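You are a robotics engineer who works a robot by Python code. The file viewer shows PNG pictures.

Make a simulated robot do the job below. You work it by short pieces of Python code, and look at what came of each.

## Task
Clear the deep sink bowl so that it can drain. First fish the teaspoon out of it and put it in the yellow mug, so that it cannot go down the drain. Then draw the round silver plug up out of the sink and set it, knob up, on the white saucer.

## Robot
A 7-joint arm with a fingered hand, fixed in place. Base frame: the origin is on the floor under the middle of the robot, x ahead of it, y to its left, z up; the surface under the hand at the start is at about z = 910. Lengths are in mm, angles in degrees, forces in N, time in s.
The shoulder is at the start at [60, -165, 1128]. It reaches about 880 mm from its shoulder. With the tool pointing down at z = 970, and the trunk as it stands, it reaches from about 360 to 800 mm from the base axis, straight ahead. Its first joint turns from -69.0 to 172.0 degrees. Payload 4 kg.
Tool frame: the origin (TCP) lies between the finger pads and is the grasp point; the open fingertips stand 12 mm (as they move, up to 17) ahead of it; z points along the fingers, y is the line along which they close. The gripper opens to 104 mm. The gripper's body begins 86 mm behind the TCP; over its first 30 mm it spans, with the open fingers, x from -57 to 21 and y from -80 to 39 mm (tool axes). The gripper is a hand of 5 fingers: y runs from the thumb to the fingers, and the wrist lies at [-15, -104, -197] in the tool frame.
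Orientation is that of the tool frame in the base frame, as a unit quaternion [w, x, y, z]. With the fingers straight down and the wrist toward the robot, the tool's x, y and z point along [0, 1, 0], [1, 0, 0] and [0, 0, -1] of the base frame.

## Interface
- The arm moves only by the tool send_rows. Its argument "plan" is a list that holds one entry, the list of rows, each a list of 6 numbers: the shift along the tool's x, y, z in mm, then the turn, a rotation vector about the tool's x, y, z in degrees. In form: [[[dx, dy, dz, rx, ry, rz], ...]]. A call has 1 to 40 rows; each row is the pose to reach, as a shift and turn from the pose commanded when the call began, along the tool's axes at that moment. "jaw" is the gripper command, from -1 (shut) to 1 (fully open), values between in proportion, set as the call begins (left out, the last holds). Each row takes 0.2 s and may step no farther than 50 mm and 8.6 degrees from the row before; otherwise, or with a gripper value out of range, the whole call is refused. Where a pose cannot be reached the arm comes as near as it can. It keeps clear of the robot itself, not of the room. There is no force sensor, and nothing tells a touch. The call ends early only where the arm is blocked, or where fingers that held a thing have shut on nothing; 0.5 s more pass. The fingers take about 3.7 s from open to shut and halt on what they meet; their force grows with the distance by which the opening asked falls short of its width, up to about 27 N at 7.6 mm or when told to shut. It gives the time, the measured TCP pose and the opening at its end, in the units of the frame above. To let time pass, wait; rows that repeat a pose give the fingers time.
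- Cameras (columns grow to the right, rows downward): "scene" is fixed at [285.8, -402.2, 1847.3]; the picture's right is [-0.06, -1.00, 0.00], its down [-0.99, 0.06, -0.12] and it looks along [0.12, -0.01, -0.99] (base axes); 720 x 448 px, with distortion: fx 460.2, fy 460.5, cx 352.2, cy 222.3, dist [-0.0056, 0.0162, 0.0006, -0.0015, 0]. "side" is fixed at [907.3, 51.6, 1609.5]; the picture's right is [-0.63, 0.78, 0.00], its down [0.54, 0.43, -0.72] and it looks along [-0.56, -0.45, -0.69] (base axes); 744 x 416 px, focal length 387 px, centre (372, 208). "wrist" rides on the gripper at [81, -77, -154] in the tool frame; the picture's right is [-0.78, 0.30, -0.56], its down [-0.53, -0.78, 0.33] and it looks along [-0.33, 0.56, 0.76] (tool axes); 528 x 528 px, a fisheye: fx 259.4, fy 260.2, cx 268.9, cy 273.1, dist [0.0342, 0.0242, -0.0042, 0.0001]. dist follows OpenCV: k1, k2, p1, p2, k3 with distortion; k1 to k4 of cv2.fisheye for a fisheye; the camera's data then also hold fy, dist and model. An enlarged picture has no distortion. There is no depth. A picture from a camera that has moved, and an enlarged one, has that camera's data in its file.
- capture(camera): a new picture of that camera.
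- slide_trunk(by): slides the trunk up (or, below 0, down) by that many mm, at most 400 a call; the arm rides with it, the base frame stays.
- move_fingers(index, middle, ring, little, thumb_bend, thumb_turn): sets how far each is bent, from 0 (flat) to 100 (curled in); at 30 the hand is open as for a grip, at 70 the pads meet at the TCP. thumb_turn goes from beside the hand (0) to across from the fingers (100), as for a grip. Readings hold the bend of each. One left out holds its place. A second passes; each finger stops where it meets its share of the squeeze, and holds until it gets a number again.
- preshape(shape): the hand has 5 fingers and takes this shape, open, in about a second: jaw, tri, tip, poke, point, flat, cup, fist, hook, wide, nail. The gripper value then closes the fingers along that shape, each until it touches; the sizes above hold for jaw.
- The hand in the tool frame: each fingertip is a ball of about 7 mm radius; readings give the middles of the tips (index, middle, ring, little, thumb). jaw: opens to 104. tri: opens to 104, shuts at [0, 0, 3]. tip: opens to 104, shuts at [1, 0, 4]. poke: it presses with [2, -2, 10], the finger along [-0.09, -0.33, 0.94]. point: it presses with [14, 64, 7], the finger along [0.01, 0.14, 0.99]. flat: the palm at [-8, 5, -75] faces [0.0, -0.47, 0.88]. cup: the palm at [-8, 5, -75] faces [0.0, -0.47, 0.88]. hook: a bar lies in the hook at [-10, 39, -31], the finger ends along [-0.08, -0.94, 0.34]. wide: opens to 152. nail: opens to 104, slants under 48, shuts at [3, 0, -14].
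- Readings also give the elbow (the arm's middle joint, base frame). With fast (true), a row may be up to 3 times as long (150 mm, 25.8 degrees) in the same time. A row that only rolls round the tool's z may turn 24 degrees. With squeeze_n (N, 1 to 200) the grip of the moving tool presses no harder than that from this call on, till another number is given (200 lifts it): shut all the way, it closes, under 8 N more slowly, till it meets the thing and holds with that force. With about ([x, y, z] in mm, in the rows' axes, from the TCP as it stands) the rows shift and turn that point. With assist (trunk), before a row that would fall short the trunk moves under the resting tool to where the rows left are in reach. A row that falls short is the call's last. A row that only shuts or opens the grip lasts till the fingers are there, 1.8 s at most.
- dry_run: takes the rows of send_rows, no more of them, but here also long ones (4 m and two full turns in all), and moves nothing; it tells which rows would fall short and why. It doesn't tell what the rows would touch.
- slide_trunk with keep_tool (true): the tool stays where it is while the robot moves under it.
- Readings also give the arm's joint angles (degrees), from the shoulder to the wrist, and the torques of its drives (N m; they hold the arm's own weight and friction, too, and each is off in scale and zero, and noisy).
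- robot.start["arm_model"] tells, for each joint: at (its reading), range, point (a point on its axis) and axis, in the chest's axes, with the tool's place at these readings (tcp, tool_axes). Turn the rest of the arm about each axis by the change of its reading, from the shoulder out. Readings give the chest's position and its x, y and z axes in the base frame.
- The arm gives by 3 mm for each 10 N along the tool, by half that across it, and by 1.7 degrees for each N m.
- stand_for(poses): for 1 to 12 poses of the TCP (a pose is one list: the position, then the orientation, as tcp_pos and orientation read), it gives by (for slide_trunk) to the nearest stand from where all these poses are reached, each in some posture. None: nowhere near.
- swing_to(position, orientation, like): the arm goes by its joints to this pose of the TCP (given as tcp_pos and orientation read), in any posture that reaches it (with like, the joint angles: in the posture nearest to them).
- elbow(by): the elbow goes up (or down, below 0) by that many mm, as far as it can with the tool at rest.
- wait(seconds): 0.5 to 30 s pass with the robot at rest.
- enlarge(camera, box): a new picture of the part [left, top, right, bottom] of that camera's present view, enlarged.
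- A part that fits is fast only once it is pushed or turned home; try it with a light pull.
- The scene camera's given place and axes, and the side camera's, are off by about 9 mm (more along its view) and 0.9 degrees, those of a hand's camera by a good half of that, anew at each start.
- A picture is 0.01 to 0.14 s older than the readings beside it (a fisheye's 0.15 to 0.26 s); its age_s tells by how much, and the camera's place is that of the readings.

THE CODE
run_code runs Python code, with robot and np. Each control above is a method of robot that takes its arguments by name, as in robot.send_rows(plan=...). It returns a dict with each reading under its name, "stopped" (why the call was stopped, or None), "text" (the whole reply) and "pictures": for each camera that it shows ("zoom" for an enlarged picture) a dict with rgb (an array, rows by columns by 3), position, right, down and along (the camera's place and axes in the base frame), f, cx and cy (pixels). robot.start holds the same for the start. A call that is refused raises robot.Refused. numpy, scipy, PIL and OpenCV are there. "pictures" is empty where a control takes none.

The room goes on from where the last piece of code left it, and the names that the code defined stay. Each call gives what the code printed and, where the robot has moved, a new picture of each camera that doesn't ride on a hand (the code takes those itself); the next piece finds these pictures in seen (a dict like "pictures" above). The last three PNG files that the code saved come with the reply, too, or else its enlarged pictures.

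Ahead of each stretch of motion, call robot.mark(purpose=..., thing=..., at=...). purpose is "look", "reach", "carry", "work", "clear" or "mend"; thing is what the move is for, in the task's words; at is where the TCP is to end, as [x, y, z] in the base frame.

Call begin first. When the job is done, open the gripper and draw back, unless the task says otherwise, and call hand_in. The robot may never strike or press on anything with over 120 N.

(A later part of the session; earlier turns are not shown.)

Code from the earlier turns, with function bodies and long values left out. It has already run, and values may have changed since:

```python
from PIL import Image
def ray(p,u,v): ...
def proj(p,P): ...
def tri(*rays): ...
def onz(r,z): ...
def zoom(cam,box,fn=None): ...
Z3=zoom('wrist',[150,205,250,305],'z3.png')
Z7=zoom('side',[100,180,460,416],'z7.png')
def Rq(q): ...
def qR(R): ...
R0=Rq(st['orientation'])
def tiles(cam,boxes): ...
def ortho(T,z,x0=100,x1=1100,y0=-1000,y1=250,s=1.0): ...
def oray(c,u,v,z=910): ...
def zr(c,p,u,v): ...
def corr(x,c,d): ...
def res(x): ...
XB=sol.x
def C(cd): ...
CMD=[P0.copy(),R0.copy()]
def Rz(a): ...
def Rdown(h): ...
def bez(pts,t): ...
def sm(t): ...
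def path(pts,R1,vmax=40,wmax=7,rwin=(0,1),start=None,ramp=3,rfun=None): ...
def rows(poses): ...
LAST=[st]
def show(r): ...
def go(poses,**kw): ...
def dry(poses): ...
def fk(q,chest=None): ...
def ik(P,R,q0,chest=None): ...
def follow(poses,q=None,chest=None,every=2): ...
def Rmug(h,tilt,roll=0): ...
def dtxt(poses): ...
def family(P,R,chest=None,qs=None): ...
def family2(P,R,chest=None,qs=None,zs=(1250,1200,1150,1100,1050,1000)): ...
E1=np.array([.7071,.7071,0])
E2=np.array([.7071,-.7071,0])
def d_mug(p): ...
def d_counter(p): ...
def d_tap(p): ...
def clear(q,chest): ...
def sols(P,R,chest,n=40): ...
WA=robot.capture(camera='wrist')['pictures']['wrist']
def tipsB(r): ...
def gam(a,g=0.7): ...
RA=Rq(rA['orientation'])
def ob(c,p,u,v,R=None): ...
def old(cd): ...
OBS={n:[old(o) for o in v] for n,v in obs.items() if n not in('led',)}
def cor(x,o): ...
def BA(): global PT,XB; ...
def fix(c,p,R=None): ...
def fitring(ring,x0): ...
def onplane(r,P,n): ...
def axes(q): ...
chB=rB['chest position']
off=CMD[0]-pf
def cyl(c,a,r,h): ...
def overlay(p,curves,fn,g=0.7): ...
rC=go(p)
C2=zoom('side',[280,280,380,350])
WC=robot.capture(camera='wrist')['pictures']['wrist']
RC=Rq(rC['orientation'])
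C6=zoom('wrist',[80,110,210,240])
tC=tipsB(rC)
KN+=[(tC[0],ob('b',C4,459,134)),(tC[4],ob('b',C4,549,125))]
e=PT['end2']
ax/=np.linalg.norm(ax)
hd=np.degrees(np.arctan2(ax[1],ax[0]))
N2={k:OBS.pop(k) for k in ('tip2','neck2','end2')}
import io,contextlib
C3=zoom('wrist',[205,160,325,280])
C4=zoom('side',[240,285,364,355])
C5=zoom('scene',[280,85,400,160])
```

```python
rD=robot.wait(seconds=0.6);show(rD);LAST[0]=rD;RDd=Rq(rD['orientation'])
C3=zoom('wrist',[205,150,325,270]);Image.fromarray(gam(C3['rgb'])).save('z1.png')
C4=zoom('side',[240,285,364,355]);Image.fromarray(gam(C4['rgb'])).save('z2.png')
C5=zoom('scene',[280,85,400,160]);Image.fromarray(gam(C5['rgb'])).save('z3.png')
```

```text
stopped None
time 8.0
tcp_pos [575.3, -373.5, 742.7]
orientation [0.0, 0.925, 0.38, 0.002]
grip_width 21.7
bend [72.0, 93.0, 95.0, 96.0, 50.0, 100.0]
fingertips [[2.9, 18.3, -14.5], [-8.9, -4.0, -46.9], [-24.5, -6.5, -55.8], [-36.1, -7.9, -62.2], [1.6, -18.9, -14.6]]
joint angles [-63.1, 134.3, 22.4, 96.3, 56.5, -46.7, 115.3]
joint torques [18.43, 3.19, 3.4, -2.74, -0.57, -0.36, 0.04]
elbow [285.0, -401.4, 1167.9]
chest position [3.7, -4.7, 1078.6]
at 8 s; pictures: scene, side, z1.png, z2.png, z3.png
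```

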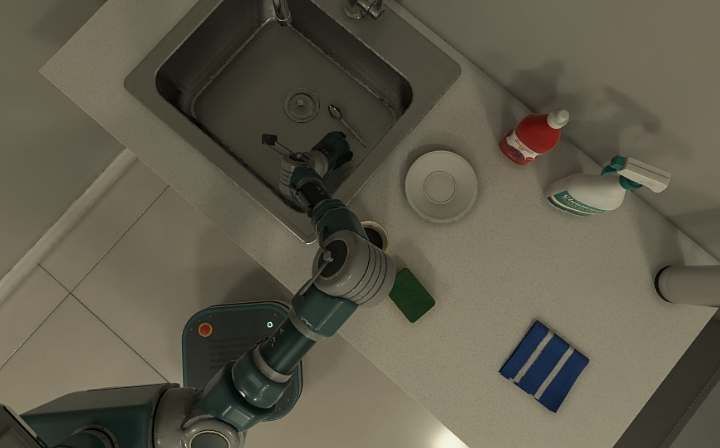

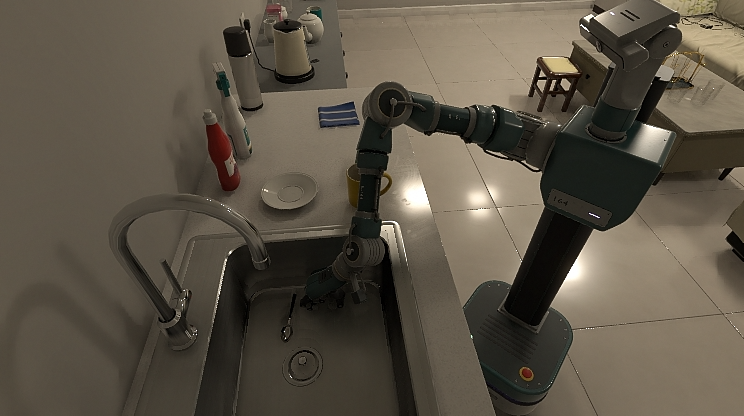

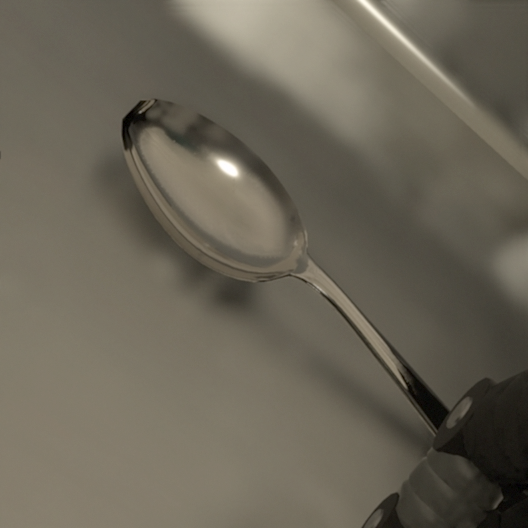

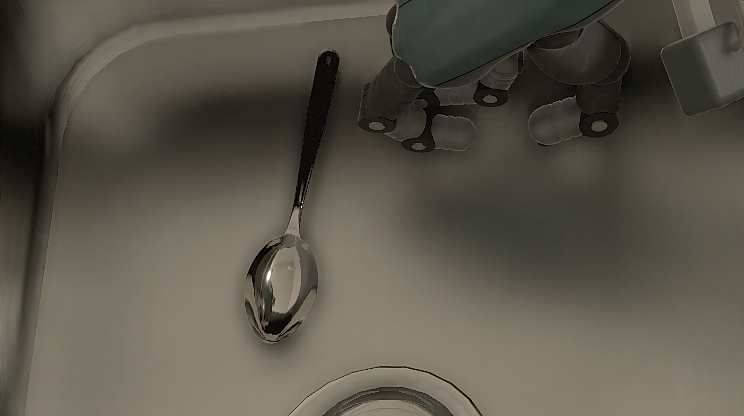

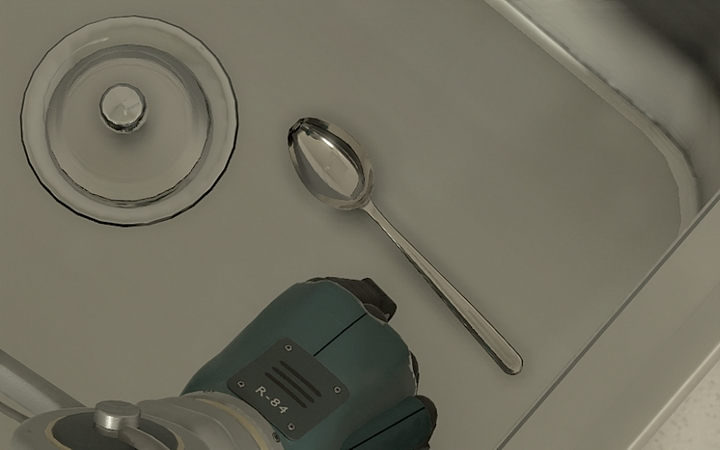

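```python
N2={'tip2':[ob('c',C3,132,106,RDd),ob('b',C4,269,344),ob('a',C5,296,121)],
'neck2':[ob('c',C3,303,267,RDd),ob('b',C4,292,233),ob('a',C5,367,204)],
'end2':[ob('b',C4,330,49),ob('a',C5,518,372)]}
for k,z in (('tip2',PT['stip'][2]),('neck2',PT['sneck'][2]),('end2',PT['send'][2])):
    for o in N2[k]: print(k,o[0],onz(cor(XB,o),z))
    print(tri(*[cor(XB,o) for o in N2[k]]))
e=np.mean([onz(cor(XB,o),743.8) for o in N2['end2']],0);nk=np.mean([onz(cor(XB,o),751.3) for o in N2['neck2'][1:]],0)
ax=nk-e;ax[2]=0;ax/=np.linalg.norm(ax);hd=np.degrees(np.arctan2(ax[1],ax[0]));print(hd,e,e@E1,e@E2)
# right wall: rim edge and foot of the wall
for uv in ((500,447),(600,335),(715,205)): 
    P=onz(ray(fix('a',C5),*uv),911);print('rim',P@E1,P@E2)
for uv in ((360,105),(440,100),(520,95)):
    P=onz(ray(fix('b',Z7),*uv),911);print('rim b',P@E1,P@E2)
for z in (741,760,775):
    P=onz(ray(fix('b',C4),300,22),z);Q=onz(ray(fix('a',C5),682,215),z);print('foot',z,P@E1,P@E2,Q@E1,Q@E2)
RS2=Rdown(hd-90)
G=e+36*ax-2.3*ax;G[2]=733;print(G,G@E1)
for c in ([-58,60,-40],[-58,45,-70],[-58,0,-100],[-30,65,-35]): print(c,(G+RS2@np.array(c))@E1,(G+RS2@np.array(c))[2])
p=path([CMD[0]+[0,0,22],G+[0,0,35],G+[0,0,10]],RS2,vmax=24)
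print(len(p),dtxt(p+[(G-[0,0,4],RS2)]))
q,_=ik(G-off,RS2,np.array(rD['joint angles']),chB);print(q,_,clear(q,chB))
```

```text
tip2 c [ 698.96 -382.33  749.26]
tip2 b [ 700.74 -381.97  749.26]
tip2 a [ 701.35 -382.65  749.26]
(array([ 700.65, -382.81,  748.34]), [0.9, 0.4, 1.0])
neck2 c [ 661.29 -408.5   751.34]
neck2 b [ 662.81 -409.66  751.34]
neck2 a [ 662.94 -409.3   751.34]
(array([ 662.57, -409.65,  750.56]), [0.7, 0.4, 0.7])
end2 b [ 589.48 -467.01  743.84]
end2 a [ 589.28 -466.08  743.84]
(array([ 589.43, -466.37,  744.31]), [0.4, 0.4])
37.8316980619478 [ 589.38 -466.56  743.8 ] 86.8453288452419 746.6556197764827
rim 49.44842078368038 682.5085440522503
rim 48.70176611392133 736.0679351249363
rim 48.1146427712756 798.6155463850721
rim b 43.47409671730828 776.1416917861619
rim b 46.75581339042589 668.1909250683408
rim b 50.07836270838542 558.8969847140138
foot 741 68.89031559413968 761.2992668412257 78.83641755259916 842.5691412210803
foot 760 82.26259970926172 757.8573212494243 76.13386108363606 836.4951374729403
foot 775 92.81966611593697 755.1399957822125 74.00026387129688 831.6998713559877
[ 616.   -445.89  733.  ] 120.28160522187494
[-58, 60, -40] 55.24850290036514 773.0
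[-58, 45, -70] 57.12025006943157 803.0
[-58, 0, -100] 62.73549157663108 833.0
[-30, 65, -35] 82.405469626771 768.0
6 would fall short: row 7 (row 7: joint 1, 2 at its end (1 is at the shoulder); short by 4.0 mm and 0.0 degrees; another posture of the arm reaches the last pose; with assist the robot looks for a place from which the rows are in reach)
[-66.   147.     6.11  77.89  79.55 -29.38 109.42] 0.3690426227129116 [54, 21, 189]
at 8 s; pictures: scene, side
```

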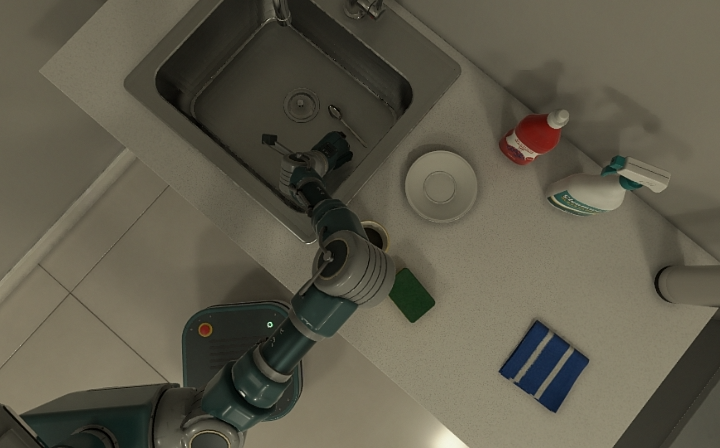

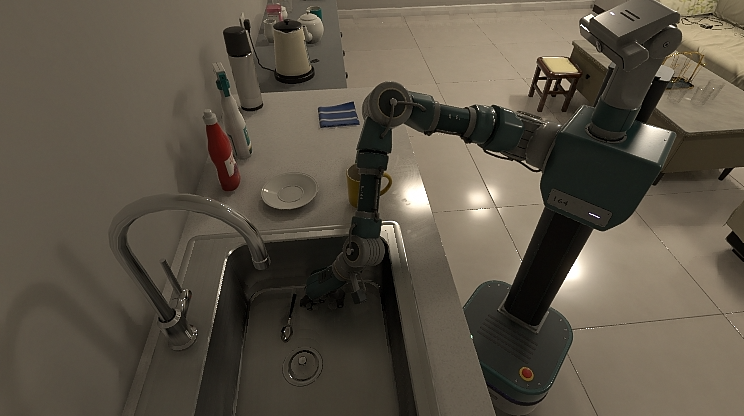

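```python
WAf=fix('c',WA,RA);WCf=fix('c',WC,RC)
for z in (741,750,760):
    print(z,[round(onz(ray(p,*uv),z)@E2,1) for p,uv in ((WAf,(185,168)),(WCf,(245,115)),(fix('a',C5),(580,72)),(fix('b',C4),(38,250)),(fix('c',Z3,R0),(465,150)))])
for uv,z in (((436,410),785),((415,370),790),((420,398),820),((395,312),770)):
    P=onz(ray(fix('a',C5),*uv),z);print(RDd.T@(P-np.array(rD['tcp_pos'])))
for dz in (-25,-40,-80):
    ch=np.array(chB)+[0,0,dz];G=e+42*ax;G[2]=733
    q,er=ik(G-off+[0,0,-dz+10],RS2,np.array(rD['joint angles']),chB)
    q,er=ik(G-off,RS2,q,ch);print(dz,q,clear(q,ch))
Image.fromarray(gam(zoom('wrist',[200,330,400,528])['rgb'])).save('z1.png')
Image.fromarray(gam(zoom('scene',[300,110,420,185])['rgb'])).save('z2.png')
```

```text
741 [np.float64(867.1), np.float64(865.4), np.float64(862.2), np.float64(863.9), np.float64(861.1)]
750 [np.float64(858.4), np.float64(849.5), np.float64(859.1), np.float64(861.2), np.float64(854.6)]
760 [np.float64(848.6), np.float64(831.8), np.float64(855.7), np.float64(858.2), np.float64(847.5)]
[-46.62  33.07 -42.42]
[-30.55  38.89 -47.35]
[-44.53  25.59 -77.43]
[ -5.19  55.92 -27.23]
-25 [-66.   137.51  21.32  78.44  73.91 -41.65 101.4 ] [23, 29, 185]
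-40 [-65.48 134.26  26.19  79.38  72.24 -45.84  98.48] [8, 25, 185]
-80 [-60.21 132.74  26.83  81.25  74.7  -49.51  94.1 ] [-7, 20, 185]
at 8 s; pictures: z1.png, z2.png
```

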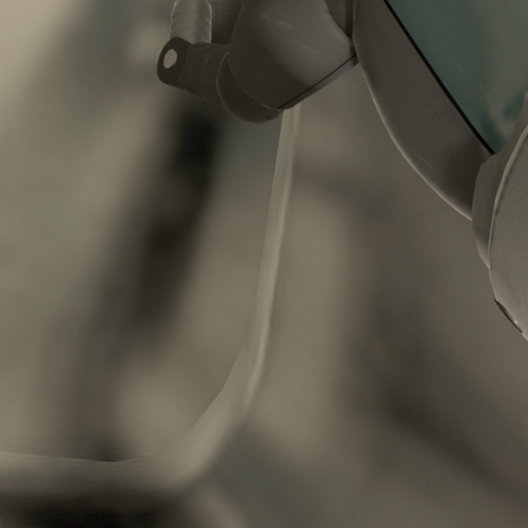

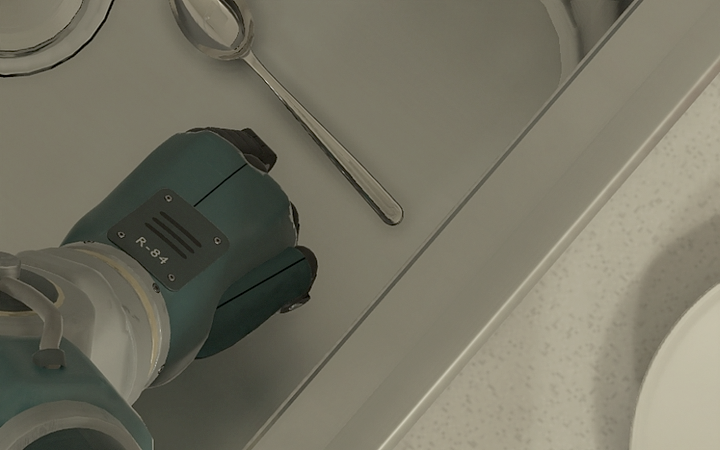

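```python
G=e+(41-2.3)*ax-np.array([2,2.5,0]);G[2]=733;print(G)
robot.mark(purpose='reach',thing='teaspoon',at=[round(float(a)) for a in G])
p=path([CMD[0]+[3,-3,20],G+[-12,18,31],G+[0,0,28]],RS2,vmax=26,ramp=2)
print(len(p),dtxt(p))
r=go(p)
assert not r['stopped']
rE=robot.slide_trunk(by=-18);show(rE);LAST[0]=rE;CMD[0]=CMD[0]+[0,0,-18]
print(clear(rE['joint angles'],rE['chest position']))
RE=Rq(rE['orientation'])
E1z=zoom('wrist',[180,235,340,395]);Image.fromarray(gam(E1z['rgb'])).save('z1.png')
E2z=zoom('side',[240,280,364,350]);Image.fromarray(gam(E2z['rgb'])).save('z2.png')
E3z=zoom('scene',[300,100,420,175]);Image.fromarray(gam(E3z['rgb'])).save('z3.png')
```

```text
[ 617.95 -445.32  733.  ]
5 every row is in reach
stopped None
time 9.4
tcp_pos [617.4, -444.6, 761.1]
orientation [0.001, 0.946, 0.324, 0.002]
grip_width 21.7
bend [72.0, 93.0, 95.0, 96.0, 50.0, 100.0]
fingertips [[2.9, 18.3, -14.5], [-8.9, -4.0, -46.9], [-24.5, -6.5, -55.8], [-36.1, -7.9, -62.2], [1.6, -18.9, -14.6]]
joint angles [-65.6, 134.8, 23.3, 79.9, 70.9, -43.3, 101.4]
joint torques [19.91, 3.49, 2.88, -3.83, -0.65, -0.22, 0.1]
elbow [292.6, -400.1, 1163.2]
chest position [3.9, -5.0, 1078.6]
err [-0.55  0.72  0.1 ] [-0.03 -0.25 -0.02]
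stopped None
time 10.3
tcp_pos [615.8, -444.9, 742.3]
orientation [0.002, 0.946, 0.324, 0.002]
grip_width 21.7
bend [72.0, 93.0, 95.0, 96.0, 50.0, 100.0]
fingertips [[2.9, 18.3, -14.5], [-8.9, -4.0, -46.9], [-24.5, -6.5, -55.8], [-36.1, -7.9, -62.2], [1.6, -18.9, -14.6]]
joint angles [-65.2, 135.2, 22.4, 79.9, 71.3, -42.8, 101.7]
joint torques [19.07, 3.69, 3.14, -4.49, -0.53, -0.1, 0.08]
elbow [290.9, -399.6, 1146.5]
chest position [2.9, -3.1, 1059.5]
[20, 22, 184]
at 10 s; pictures: scene, side, z1.png, z2.png, z3.png
```

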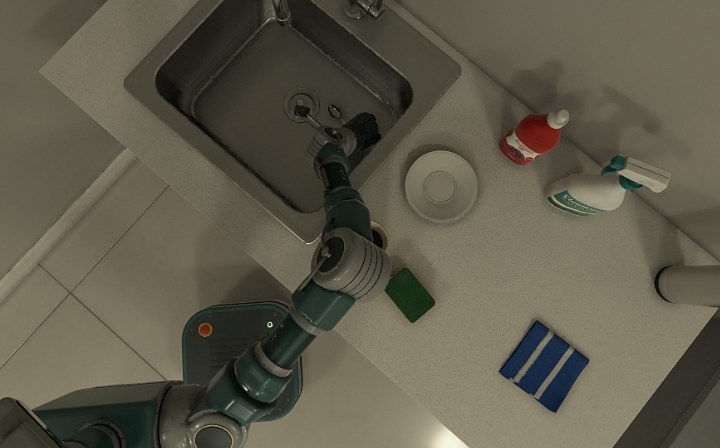

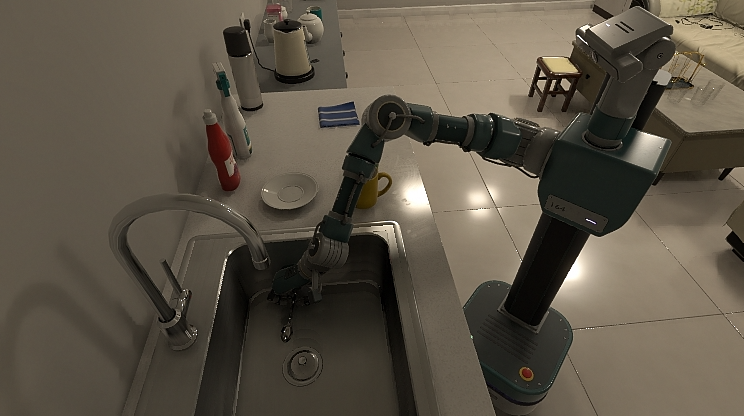

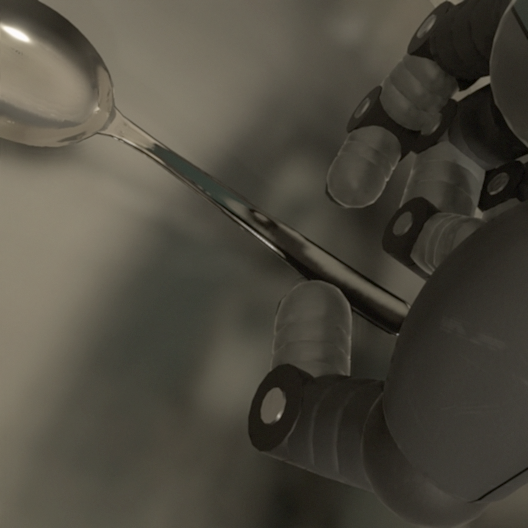

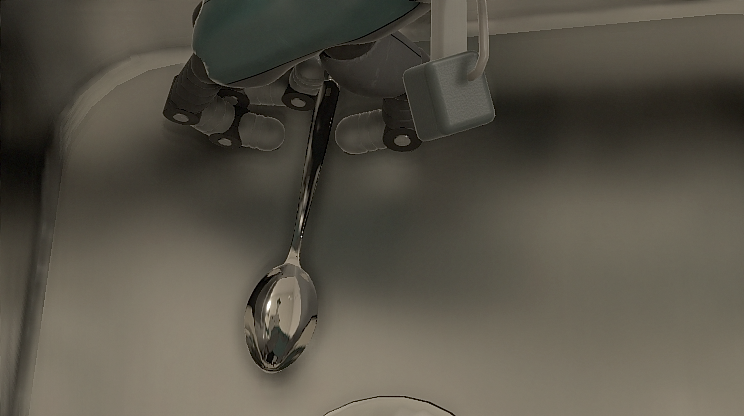

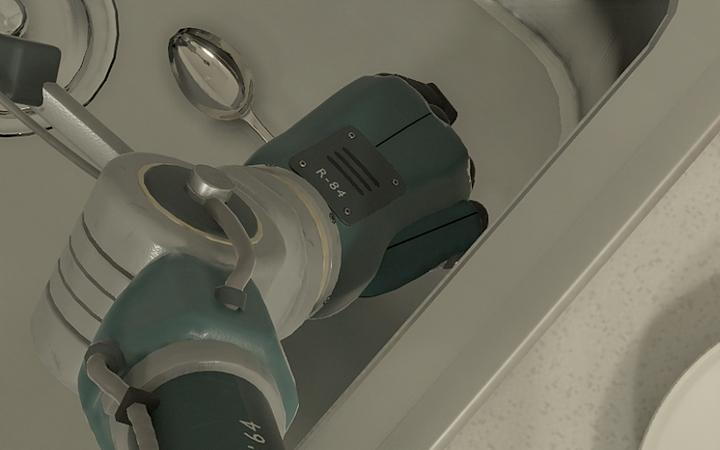

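```python
PE=np.array(rE['tcp_pos']);tE=tipsB(rE)
Ef=fix('c',E1z,RE);Sf=fix('b',E2z)
print(proj(Ef,tE[[0,4]]),proj(Sf,tE[[0,4]]))
P,rs=tri(ray(Ef,110,120),ray(Sf,292,263));print('neck',P,rs,RE.T@(P-PE))
o,d1=ray(Sf,328,95);_,d2=ray(Sf,300,225);n=np.cross(d1,d2)
for uv in ((180,168),(255,221),(320,267),(395,315)):
    P=onplane(ray(Ef,*uv),o,n);print(P,RE.T@(P-PE))
print(dtxt([(CMD[0]-[0,0,7],RS2),(CMD[0]-[0,0,14],RS2)]))
```

```text
[[353.91 178.16]
 [313.99 322.71]] [[272.06 135.66]
 [359.88 134.07]]
neck [ 662.91 -408.88  751.1 ] [0.7, 0.7] [59.32  0.47 -8.65]
[ 648.59 -422.49  744.35] [39.65  2.41 -1.94]
[ 630.27 -437.1   740.95] [16.21  2.71  1.4 ]
[ 612.5  -451.29  737.6 ] [-6.54  3.    4.7 ]
[ 591.8  -466.35  738.15] [-32.12   2.21   4.08]
every row is in reach
at 10 s; pictures: scene, side
```

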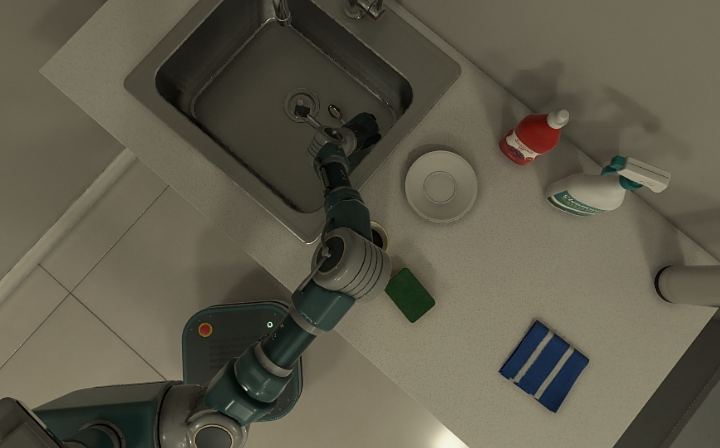

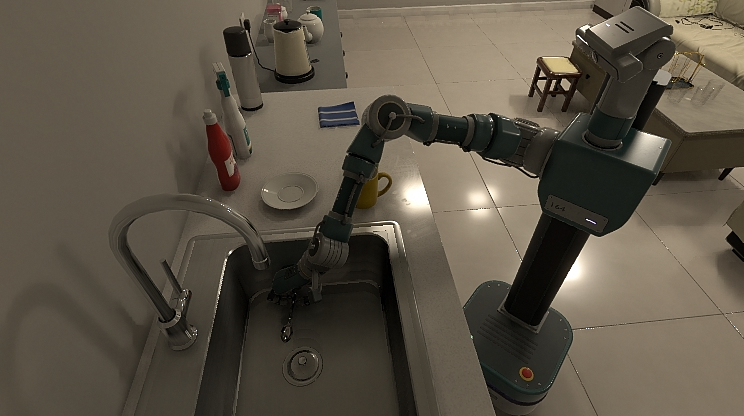

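```python
T=CMD[0]+RS2@np.array([0,-0.7,10])
rF=go([(T+[0,0,3.5],RS2),(T,RS2)])
F1=zoom('wrist',[180,235,340,395]);Image.fromarray(gam(F1['rgb'])).save('z1.png')
F2=zoom('side',[240,280,364,350]);Image.fromarray(gam(F2['rgb'])).save('z2.png')
```

```text
stopped None
time 11.3
tcp_pos [615.1, -444.3, 733.6]
orientation [0.002, 0.946, 0.324, 0.002]
grip_width 21.7
bend [72.0, 93.0, 95.0, 96.0, 50.0, 100.0]
fingertips [[2.9, 18.3, -14.5], [-8.9, -4.0, -46.9], [-24.5, -6.5, -55.8], [-36.1, -7.9, -62.2], [1.6, -18.9, -14.6]]
joint angles [-65.7, 136.9, 19.8, 79.6, 71.6, -40.5, 103.8]
joint torques [20.51, 2.95, 2.88, -4.13, -0.41, -0.26, 0.02]
elbow [298.9, -392.7, 1146.8]
chest position [3.0, -3.2, 1059.8]
err [-2.42  0.47  0.6 ] [-0.14 -0.29 -0.02]
at 11 s; pictures: scene, side, z1.png, z2.png
```

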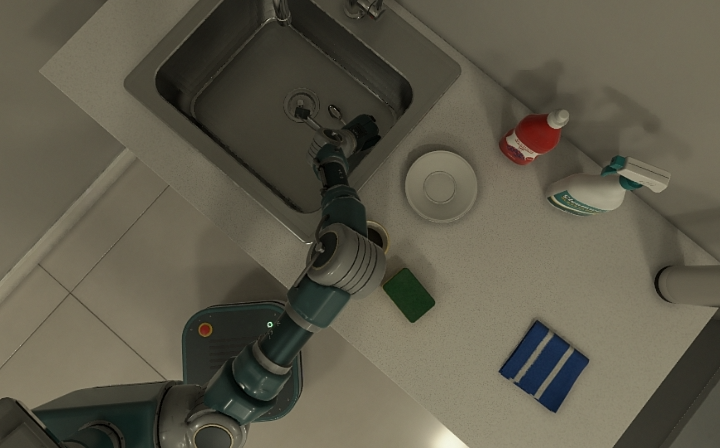

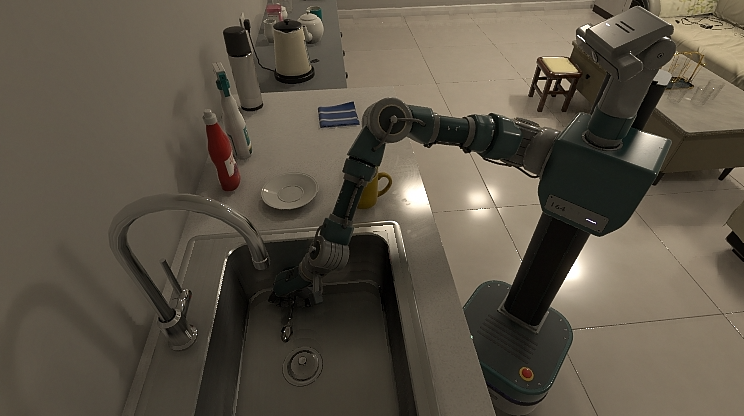

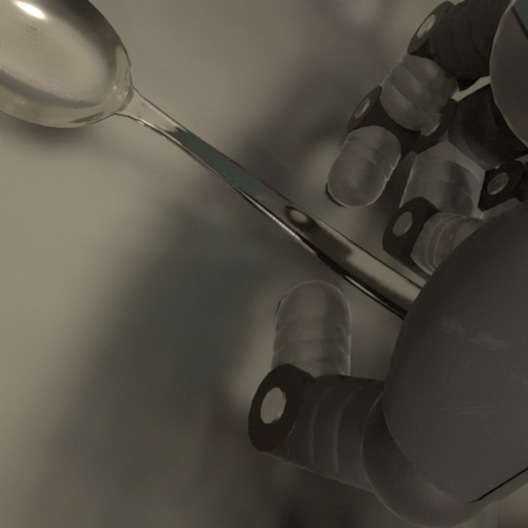

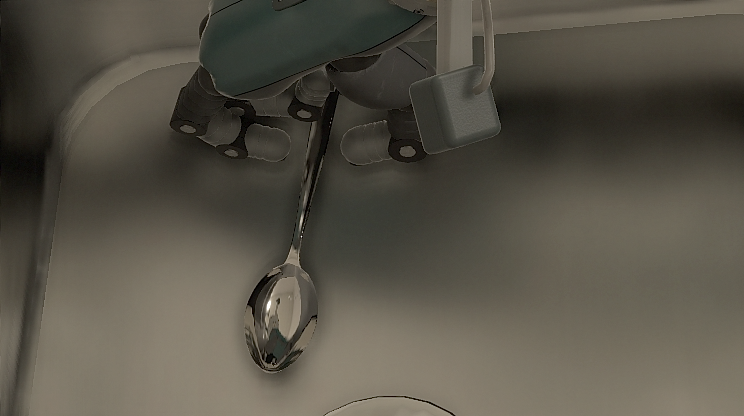

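```python
T=CMD[0]+RS2@np.array([0,0,1.2])
rG=go([(T,RS2)]*5,jaw=-1,squeeze_n=5)
F1=zoom('wrist',[180,235,340,395]);Image.fromarray(gam(F1['rgb'])).save('z1.png')
F2=zoom('side',[240,280,364,350]);Image.fromarray(gam(F2['rgb'])).save('z2.png')
```

```text
stopped None
time 12.7
tcp_pos [616.0, -444.1, 732.4]
orientation [0.002, 0.946, 0.323, 0.003]
grip_width 5.4
bend [76.0, 95.0, 97.0, 98.0, 50.0, 100.0]
fingertips [[3.9, 7.1, -15.1], [-9.4, -4.0, -49.9], [-24.9, -6.4, -58.0], [-36.6, -8.3, -64.7], [1.8, -11.0, -16.6]]
joint angles [-66.0, 137.0, 19.9, 79.4, 71.5, -40.5, 104.1]
joint torques [18.11, 3.14, 2.32, -2.89, -0.28, -0.13, 0.01]
elbow [299.9, -392.7, 1146.5]
chest position [2.7, -3.1, 1059.8]
err [-1.52  0.67  0.6 ] [-0.11 -0.4  -0.13]
at 13 s; pictures: scene, side, z1.png, z2.png
```

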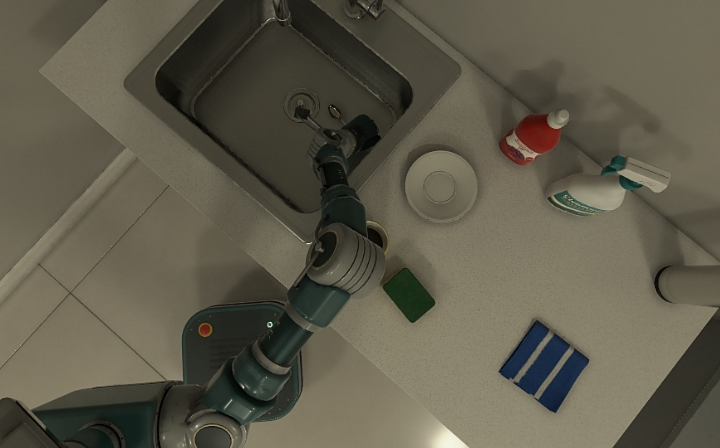

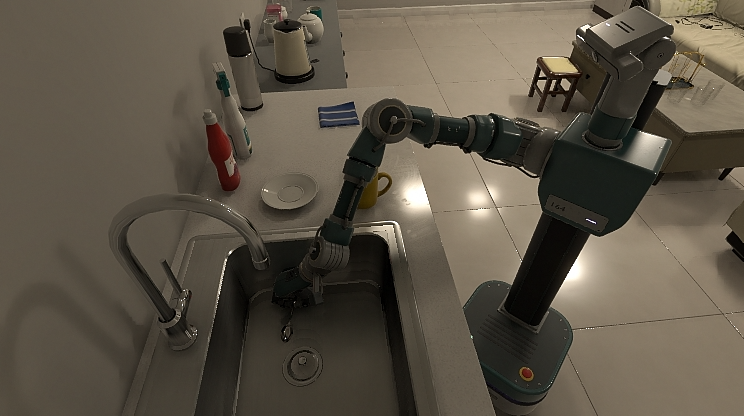

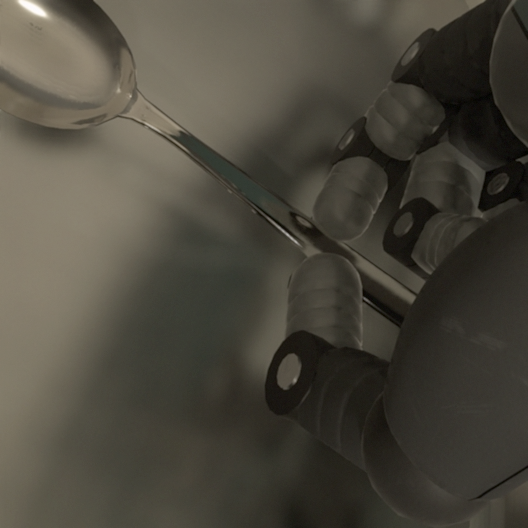

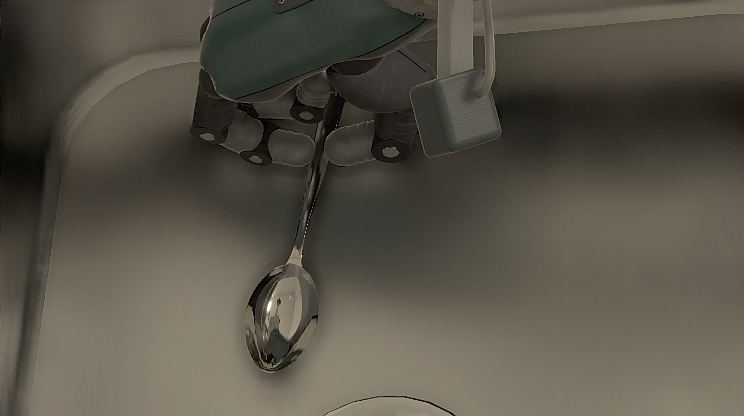

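```python
robot.mark(purpose='carry',thing='teaspoon',at=[350,-445,1025])
T=CMD[0].copy()
rH=go([(T+[0,0,k],RS2) for k in (6,14,22,30,38)])
H1=zoom('wrist',[120,200,350,430]);Image.fromarray(gam(H1['rgb'])).save('z1.png')
H2=zoom('side',[240,275,364,350]);Image.fromarray(gam(H2['rgb'])).save('z2.png')
```

```text
stopped None
time 14.2
tcp_pos [616.0, -444.8, 769.1]
orientation [0.001, 0.946, 0.323, 0.002]
grip_width 1.0
bend [76.0, 100.0, 100.0, 100.0, 100.0, 100.0]
fingertips [[4.4, 4.4, -14.4], [-8.8, -2.9, -57.8], [-25.0, -5.4, -63.6], [-36.1, -5.9, -69.5], [2.8, -8.8, -16.0]]
joint angles [-60.6, 136.0, 19.8, 81.6, 74.6, -43.4, 99.7]
joint torques [18.93, 4.25, 3.28, -4.76, -0.52, -0.1, -0.02]
elbow [286.6, -395.6, 1164.8]
chest position [2.9, -3.2, 1059.8]
err [-1.52 -0.03 -0.7 ] [-0.03 -0.25 -0.13]
at 14 s; pictures: scene, side, z1.png, z2.png
```

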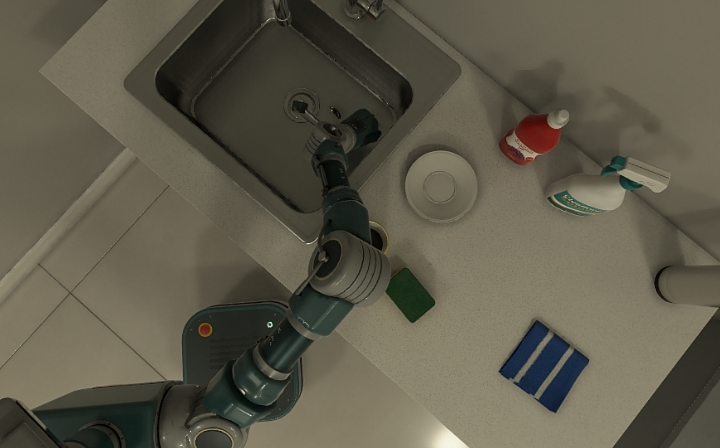

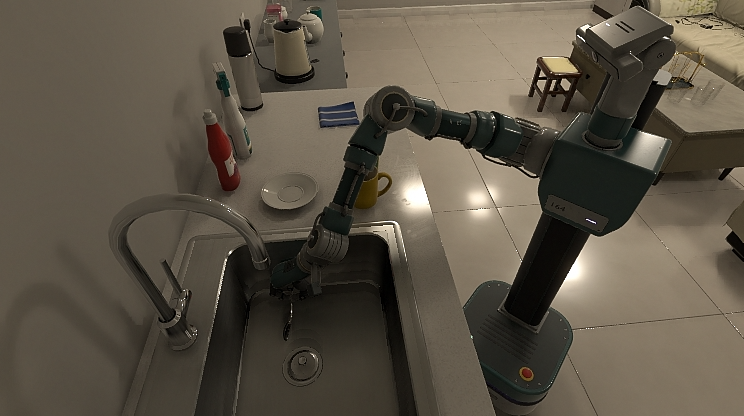

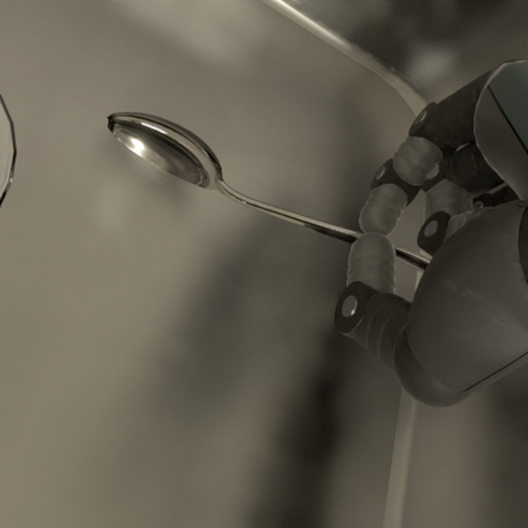

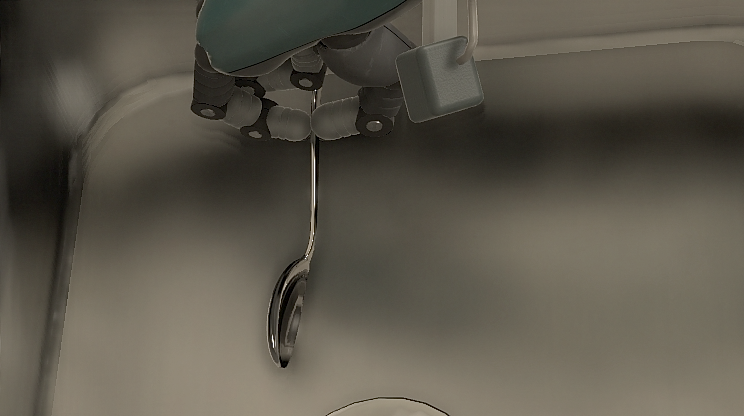

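```python
def PR(r): return np.array(r['tcp_pos']),Rq(r['orientation'])
PH,RH=PR(rH);Ef=fix('c',H1,RH);Sf=fix('b',H2)
for a,b in (((108,122),(283,367)),((220,184),(308,258))):
    P,rs=tri(ray(Ef,*a),ray(Sf,*b));print(P,rs,RH.T@(P-PH))
for uv in ((300,219),(355,237),(400,254),(428,263)):
    for y in (-3,-2,-1):
        print(uv,RH.T@(onplane(ray(Ef,*uv),PH+RH[:,1]*y,RH[:,1])-PH))
H3=zoom('wrist',[240,270,330,360]);Image.fromarray(gam(H3['rgb'])).save('z1.png')
```

```text
[ 694.83 -384.33  745.17] [0.5, 0.5] [99.28  0.29 24.25]
[ 657.46 -406.3   759.9 ] [0.4, 0.4] [56.32 -5.14  9.36]
(300, 219) [24.84 -3.    5.29]
(300, 219) [24.08 -2.    7.34]
(300, 219) [23.32 -1.    9.4 ]
(355, 237) [ 6.13 -3.   -5.68]
(355, 237) [ 5.12 -2.   -3.77]
(355, 237) [ 4.12 -1.   -1.86]
(400, 254) [-10.09  -3.   -13.01]
(400, 254) [-11.3   -2.   -11.19]
(400, 254) [-12.51  -1.    -9.37]
(428, 263) [-19.25  -3.   -18.55]
(428, 263) [-20.58  -2.   -16.8 ]
(428, 263) [-21.91  -1.   -15.05]
at 14 s; pictures: z1.png
```

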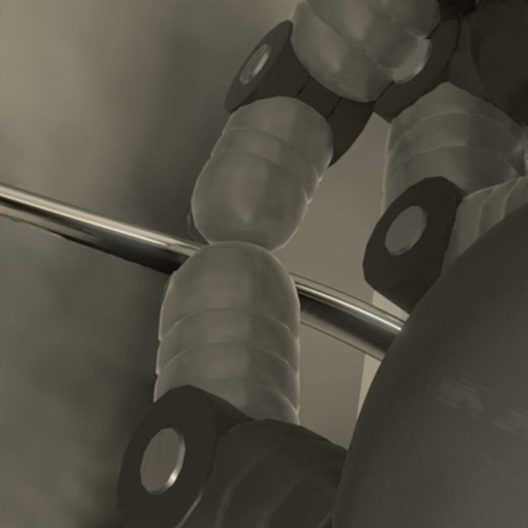

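```python
T=CMD[0].copy()
rI=go([(T+[0,0,k]+ax*h,RS2) for k,h in ((8,3),(16,7),(24,12),(32,18),(40,25))])
H1=zoom('wrist',[120,200,350,430]);Image.fromarray(gam(H1['rgb'])).save('z1.png')
H2=zoom('side',[240,275,364,350]);Image.fromarray(gam(H2['rgb'])).save('z2.png')
H3=zoom('wrist',[240,270,330,360]);Image.fromarray(gam(H3['rgb'])).save('z3.png')
```

```text
stopped None
time 15.7
tcp_pos [636.6, -430.0, 810.4]
orientation [0.001, 0.946, 0.323, 0.001]
grip_width 0.5
bend [76.0, 100.0, 100.0, 100.0, 100.0, 100.0]
fingertips [[4.4, 4.4, -14.4], [-8.8, -2.9, -57.8], [-25.0, -5.4, -63.6], [-36.1, -5.9, -69.5], [2.8, -8.8, -16.0]]
joint angles [-57.9, 137.9, 22.0, 79.5, 80.5, -47.1, 93.9]
joint torques [20.7, 3.76, 3.0, -4.28, -0.73, -0.01, 0.1]
elbow [285.6, -384.8, 1179.2]
chest position [3.1, -3.1, 1059.8]
err [-0.66 -0.56  0.6 ] [-0.07 -0.15 -0.13]
at 16 s; pictures: scene, side, z1.png, z2.png, z3.png
```

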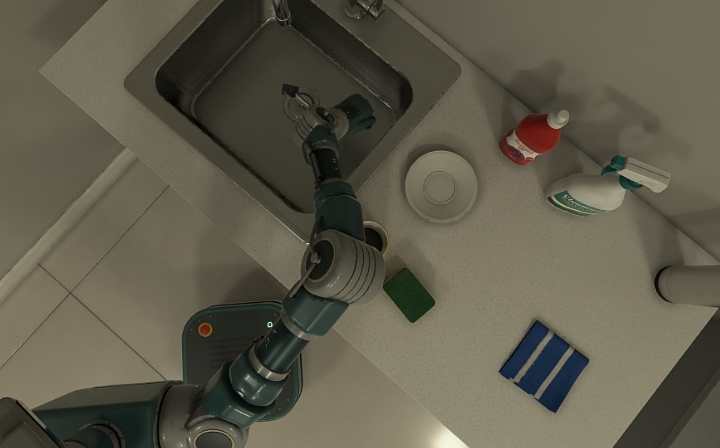

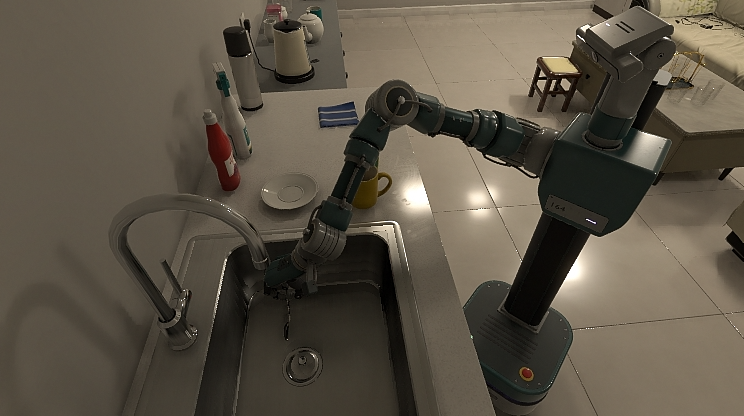

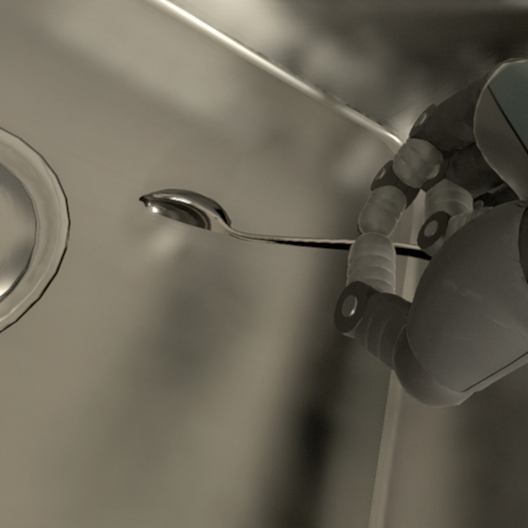

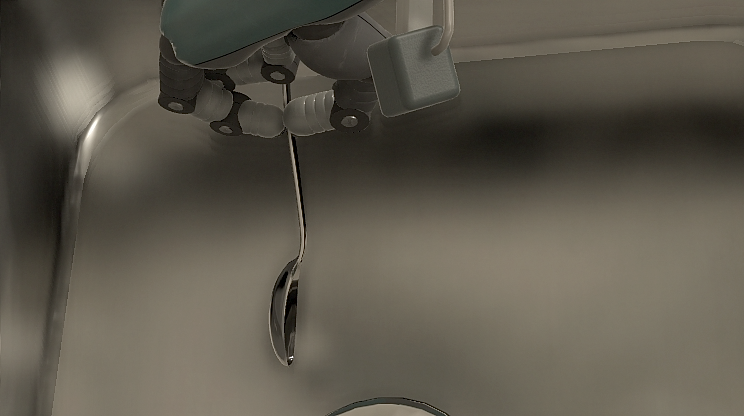

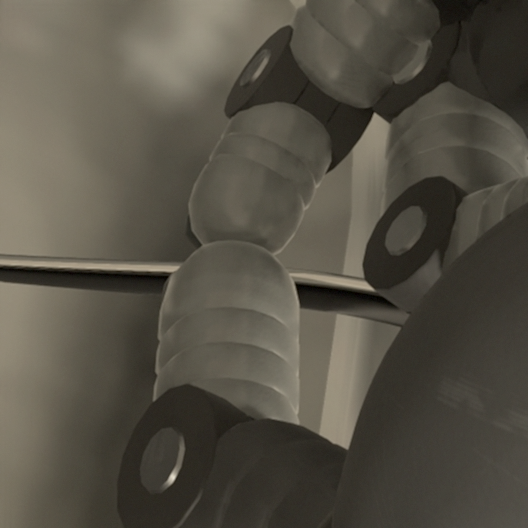

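```python
PH,RH=PR(rI);Ef=fix('c',H1,RH);Sf=fix('b',H2)
print(proj(Sf,tipsB(rI)[[0,4]]))
L=[]
for a,b in (((139,198),(290,365)),((230,230),(302,259))):
    P,rs=tri(ray(Ef,*a),ray(Sf,*b));print(P,rs,RH.T@(P-PH));L.append(RH.T@(P-PH))
d=L[0]-L[1];print(np.degrees(np.arctan2(d[2],d[0])))
print(proj(fix('c',H3,RH),tipsB(rI)[[0,4]]))
for uv in ((0,268),(160,282),(300,292),(400,305)):
    for y in (-4,-3,-2):
        print(uv,RH.T@(onplane(ray(fix('c',H3,RH),*uv),PH+RH[:,1]*y,RH[:,1])-PH))
```

```text
[[271.82 122.52]
 [302.94 117.59]]
[ 692.08 -382.28  744.99] [1.0, 1.0] [73.   -3.99 65.49]
[ 661.96 -402.91  768.85] [0.6, 0.6] [36.58 -6.03 41.58]
33.28420749795614
[[240.78 186.17]
 [228.68 284.81]]
(0, 268) [14.84 -4.   24.16]
(0, 268) [13.96 -3.   26.47]
(0, 268) [13.09 -2.   28.79]
(160, 282) [ 2.01 -4.    2.4 ]
(160, 282) [ 0.97 -3.    4.43]
(160, 282) [-0.07 -2.    6.45]
(300, 292) [ -7.57  -4.   -15.01]
(300, 292) [ -8.73  -3.   -13.21]
(300, 292) [ -9.9   -2.   -11.41]
(400, 305) [-14.84  -4.   -25.22]
(400, 305) [-16.1   -3.   -23.55]
(400, 305) [-17.36  -2.   -21.89]
at 16 s; pictures: none, as the robot has not moved
```

```python
T=CMD[0].copy()-[0,0,40]-ax*25
robot.mark(purpose='mend',thing='teaspoon',at=[617,-445,732])
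rJ=go([(T+[0,0,k]+ax*h,RS2) for k,h in ((33,19),(22,11),(9,3.5),(-5,-1),(-18,-3),(-28,-3))])
H1=zoom('wrist',[120,200,350,430]);Image.fromarray(gam(H1['rgb'])).save('z1.png')
H2=zoom('side',[240,275,364,350]);Image.fromarray(gam(H2['rgb'])).save('z2.png')
H3=zoom('wrist',[240,270,330,360]);Image.fromarray(gam(H3['rgb'])).save('z3.png')
```

```text
stopped None
time 17.3
tcp_pos [612.2, -445.0, 741.7]
orientation [0.001, 0.946, 0.324, 0.001]
grip_width 0.0
bend [77.0, 100.0, 100.0, 100.0, 50.0, 100.0]
fingertips [[3.8, 3.3, -14.4], [-8.8, -2.9, -57.8], [-25.0, -5.4, -63.6], [-36.1, -5.9, -69.5], [1.7, -7.7, -16.7]]
joint angles [-64.0, 136.7, 18.9, 80.7, 72.3, -40.8, 103.3]
joint torques [20.28, 3.65, 2.96, -4.07, -0.59, -0.18, 0.08]
elbow [294.3, -391.6, 1155.2]
chest position [3.1, -3.2, 1059.3]
err [-2.95  1.61 -0.1 ] [-0.07 -0.15 -0.02]
at 17 s; pictures: scene, side, z1.png, z2.png, z3.png
```

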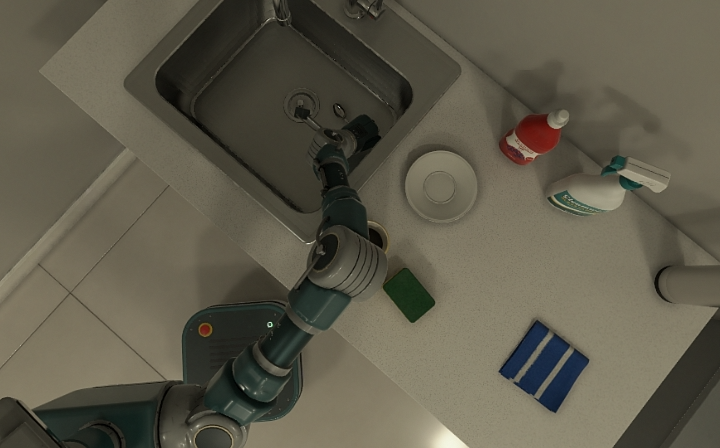

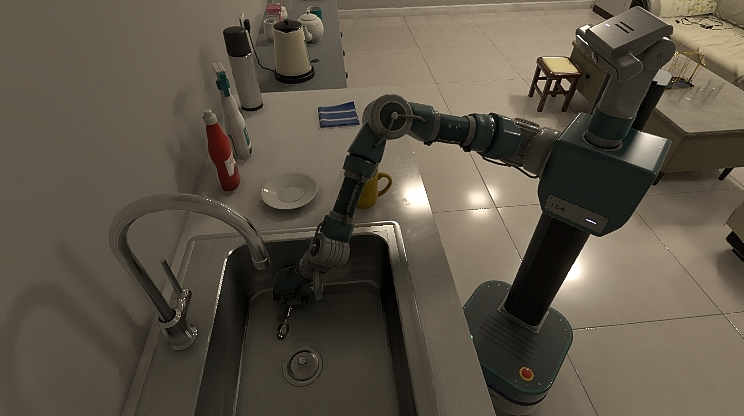

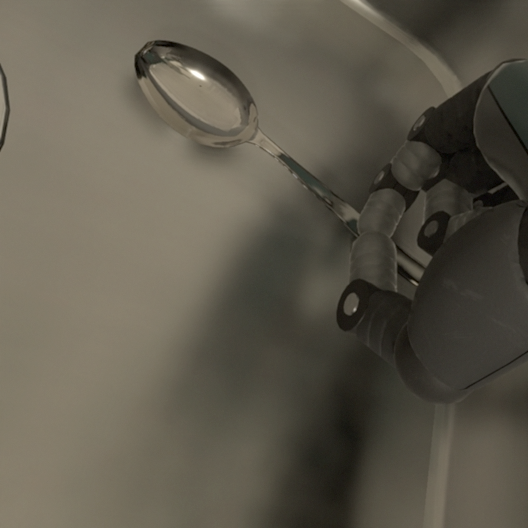

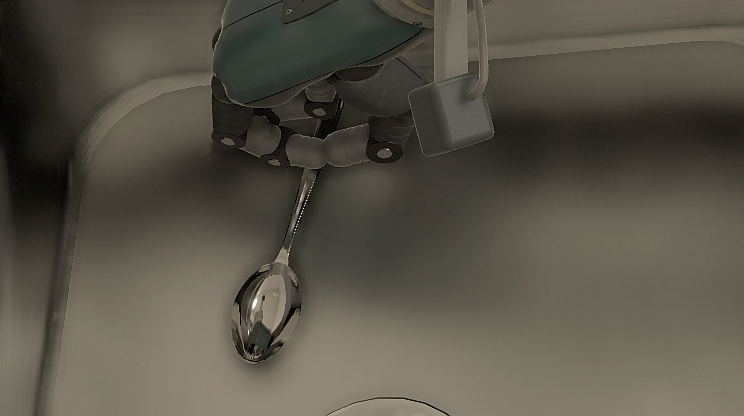

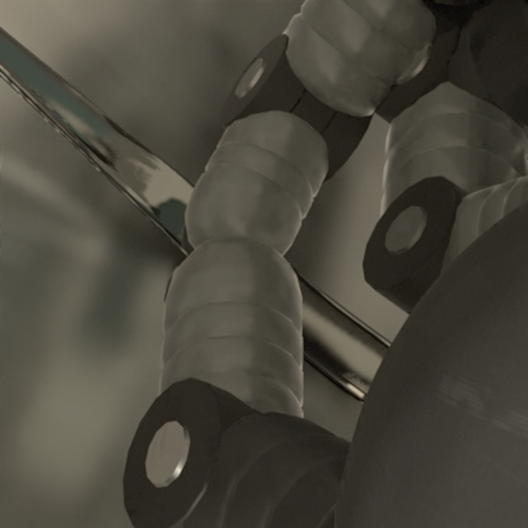

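```python
PJ,RJ=PR(rJ);Ef=fix('c',H1,RJ);Sf=fix('b',H2)
print(proj(Sf,tipsB(rJ)[[0,4]]))
for a,b,z in (((141,47),(250,362),749.3),((256,135),(282,263),751.3)):
    P,rs=tri(ray(Ef,*a),ray(Sf,*b));print(P,rs,RJ.T@(P-PJ),'side',RJ.T@(onz(ray(Sf,*b),z)-PJ),'wrist',RJ.T@(onz(ray(Ef,*a),z)-PJ))
for b,z in (((310,175),747),((328,125),743.5)): print('side',RJ.T@(onz(ray(Sf,*b),z)-PJ))
for a,z in (((310,181),749.3),((350,218),747),((412,272),744)): print('wrist',RJ.T@(onz(ray(Ef,*a),z)-PJ))
tp=onz(ray(Sf,250,362),749.3);hb=onz(ray(Sf,328,125),743.5);a3=tp-hb;a3[2]=0;a3/=np.linalg.norm(a3);print(np.degrees(np.arctan2(a3[1],a3[0])))
gp=onz(ray(Sf,282,263),751.3)-a3*(93-55);print(gp,RJ.T@(gp-PJ))
```

```text
[[317.17 151.95]
 [341.26 145.46]]
[ 702.86 -394.9   747.99] [1.1, 1.1] [102.35  16.02  -6.13] side [102.25  16.69  -7.43] wrist [102.63  13.99  -7.44]
[ 663.33 -418.78  749.28] [0.8, 0.8] [56.48 10.65 -7.48] side [56.93 10.73 -9.5 ] wrist [57.39  8.67 -9.51]
side [10.17  6.84 -5.27]
side [-18.64   3.74  -1.81]
wrist [32.19  6.08 -7.54]
wrist [11.06  3.32 -5.28]
wrist [-24.32  -0.68  -2.33]
31.704799563328702
[ 631.4  -438.53  751.3 ] [19.15  6.69 -9.56]
at 17 s; pictures: none, as the robot has not moved
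```

```python
RS3=Rdown(-58.3)
G=CMD[0]+RS2@np.array([16.5,5.2,0]);G[2]=731.5;S_=CMD[0].copy()
p=[(S_+(G-S_)*[f,f,0]+[0,0,z],Rdown(hd-90+(-58.3-hd+90)*f)) for f,z in ((.15,3),(.5,5),(.85,4),(1,0),(1,-6))]+[(G,RS3)]
t=dtxt(p);print(G,t)
q,er=ik(G-off,RS3,np.array(rJ['joint angles']),rJ['chest position']);print(q,er,clear(q,rJ['chest position']))
if t.startswith('every'):
    robot.mark(purpose='mend',thing='teaspoon',at=[round(float(a)) for a in G])
    rK=go(p,jaw=-1+2*20/104)
    H1=zoom('wrist',[120,200,350,430]);Image.fromarray(gam(H1['rgb'])).save('z1.png')
    H2=zoom('side',[240,275,364,350]);Image.fromarray(gam(H2['rgb'])).save('z2.png')
    H3=zoom('wrist',[240,270,330,360]);Image.fromarray(gam(H3['rgb'])).save('z3.png')
```

```text
[ 631.37 -440.6   731.5 ] would fall short: row 6 (row 6: joint 1, 2 at its end (1 is at the shoulder); short by 4.0 mm and 0.0 degrees; another posture of the arm reaches the last pose; with assist the robot looks for a place from which the rows are in reach)
[-66.   147.    10.46  74.75  85.96 -36.3  106.15] 2.6395592677437905 [57, 31, 174]
at 17 s; pictures: scene, side
```

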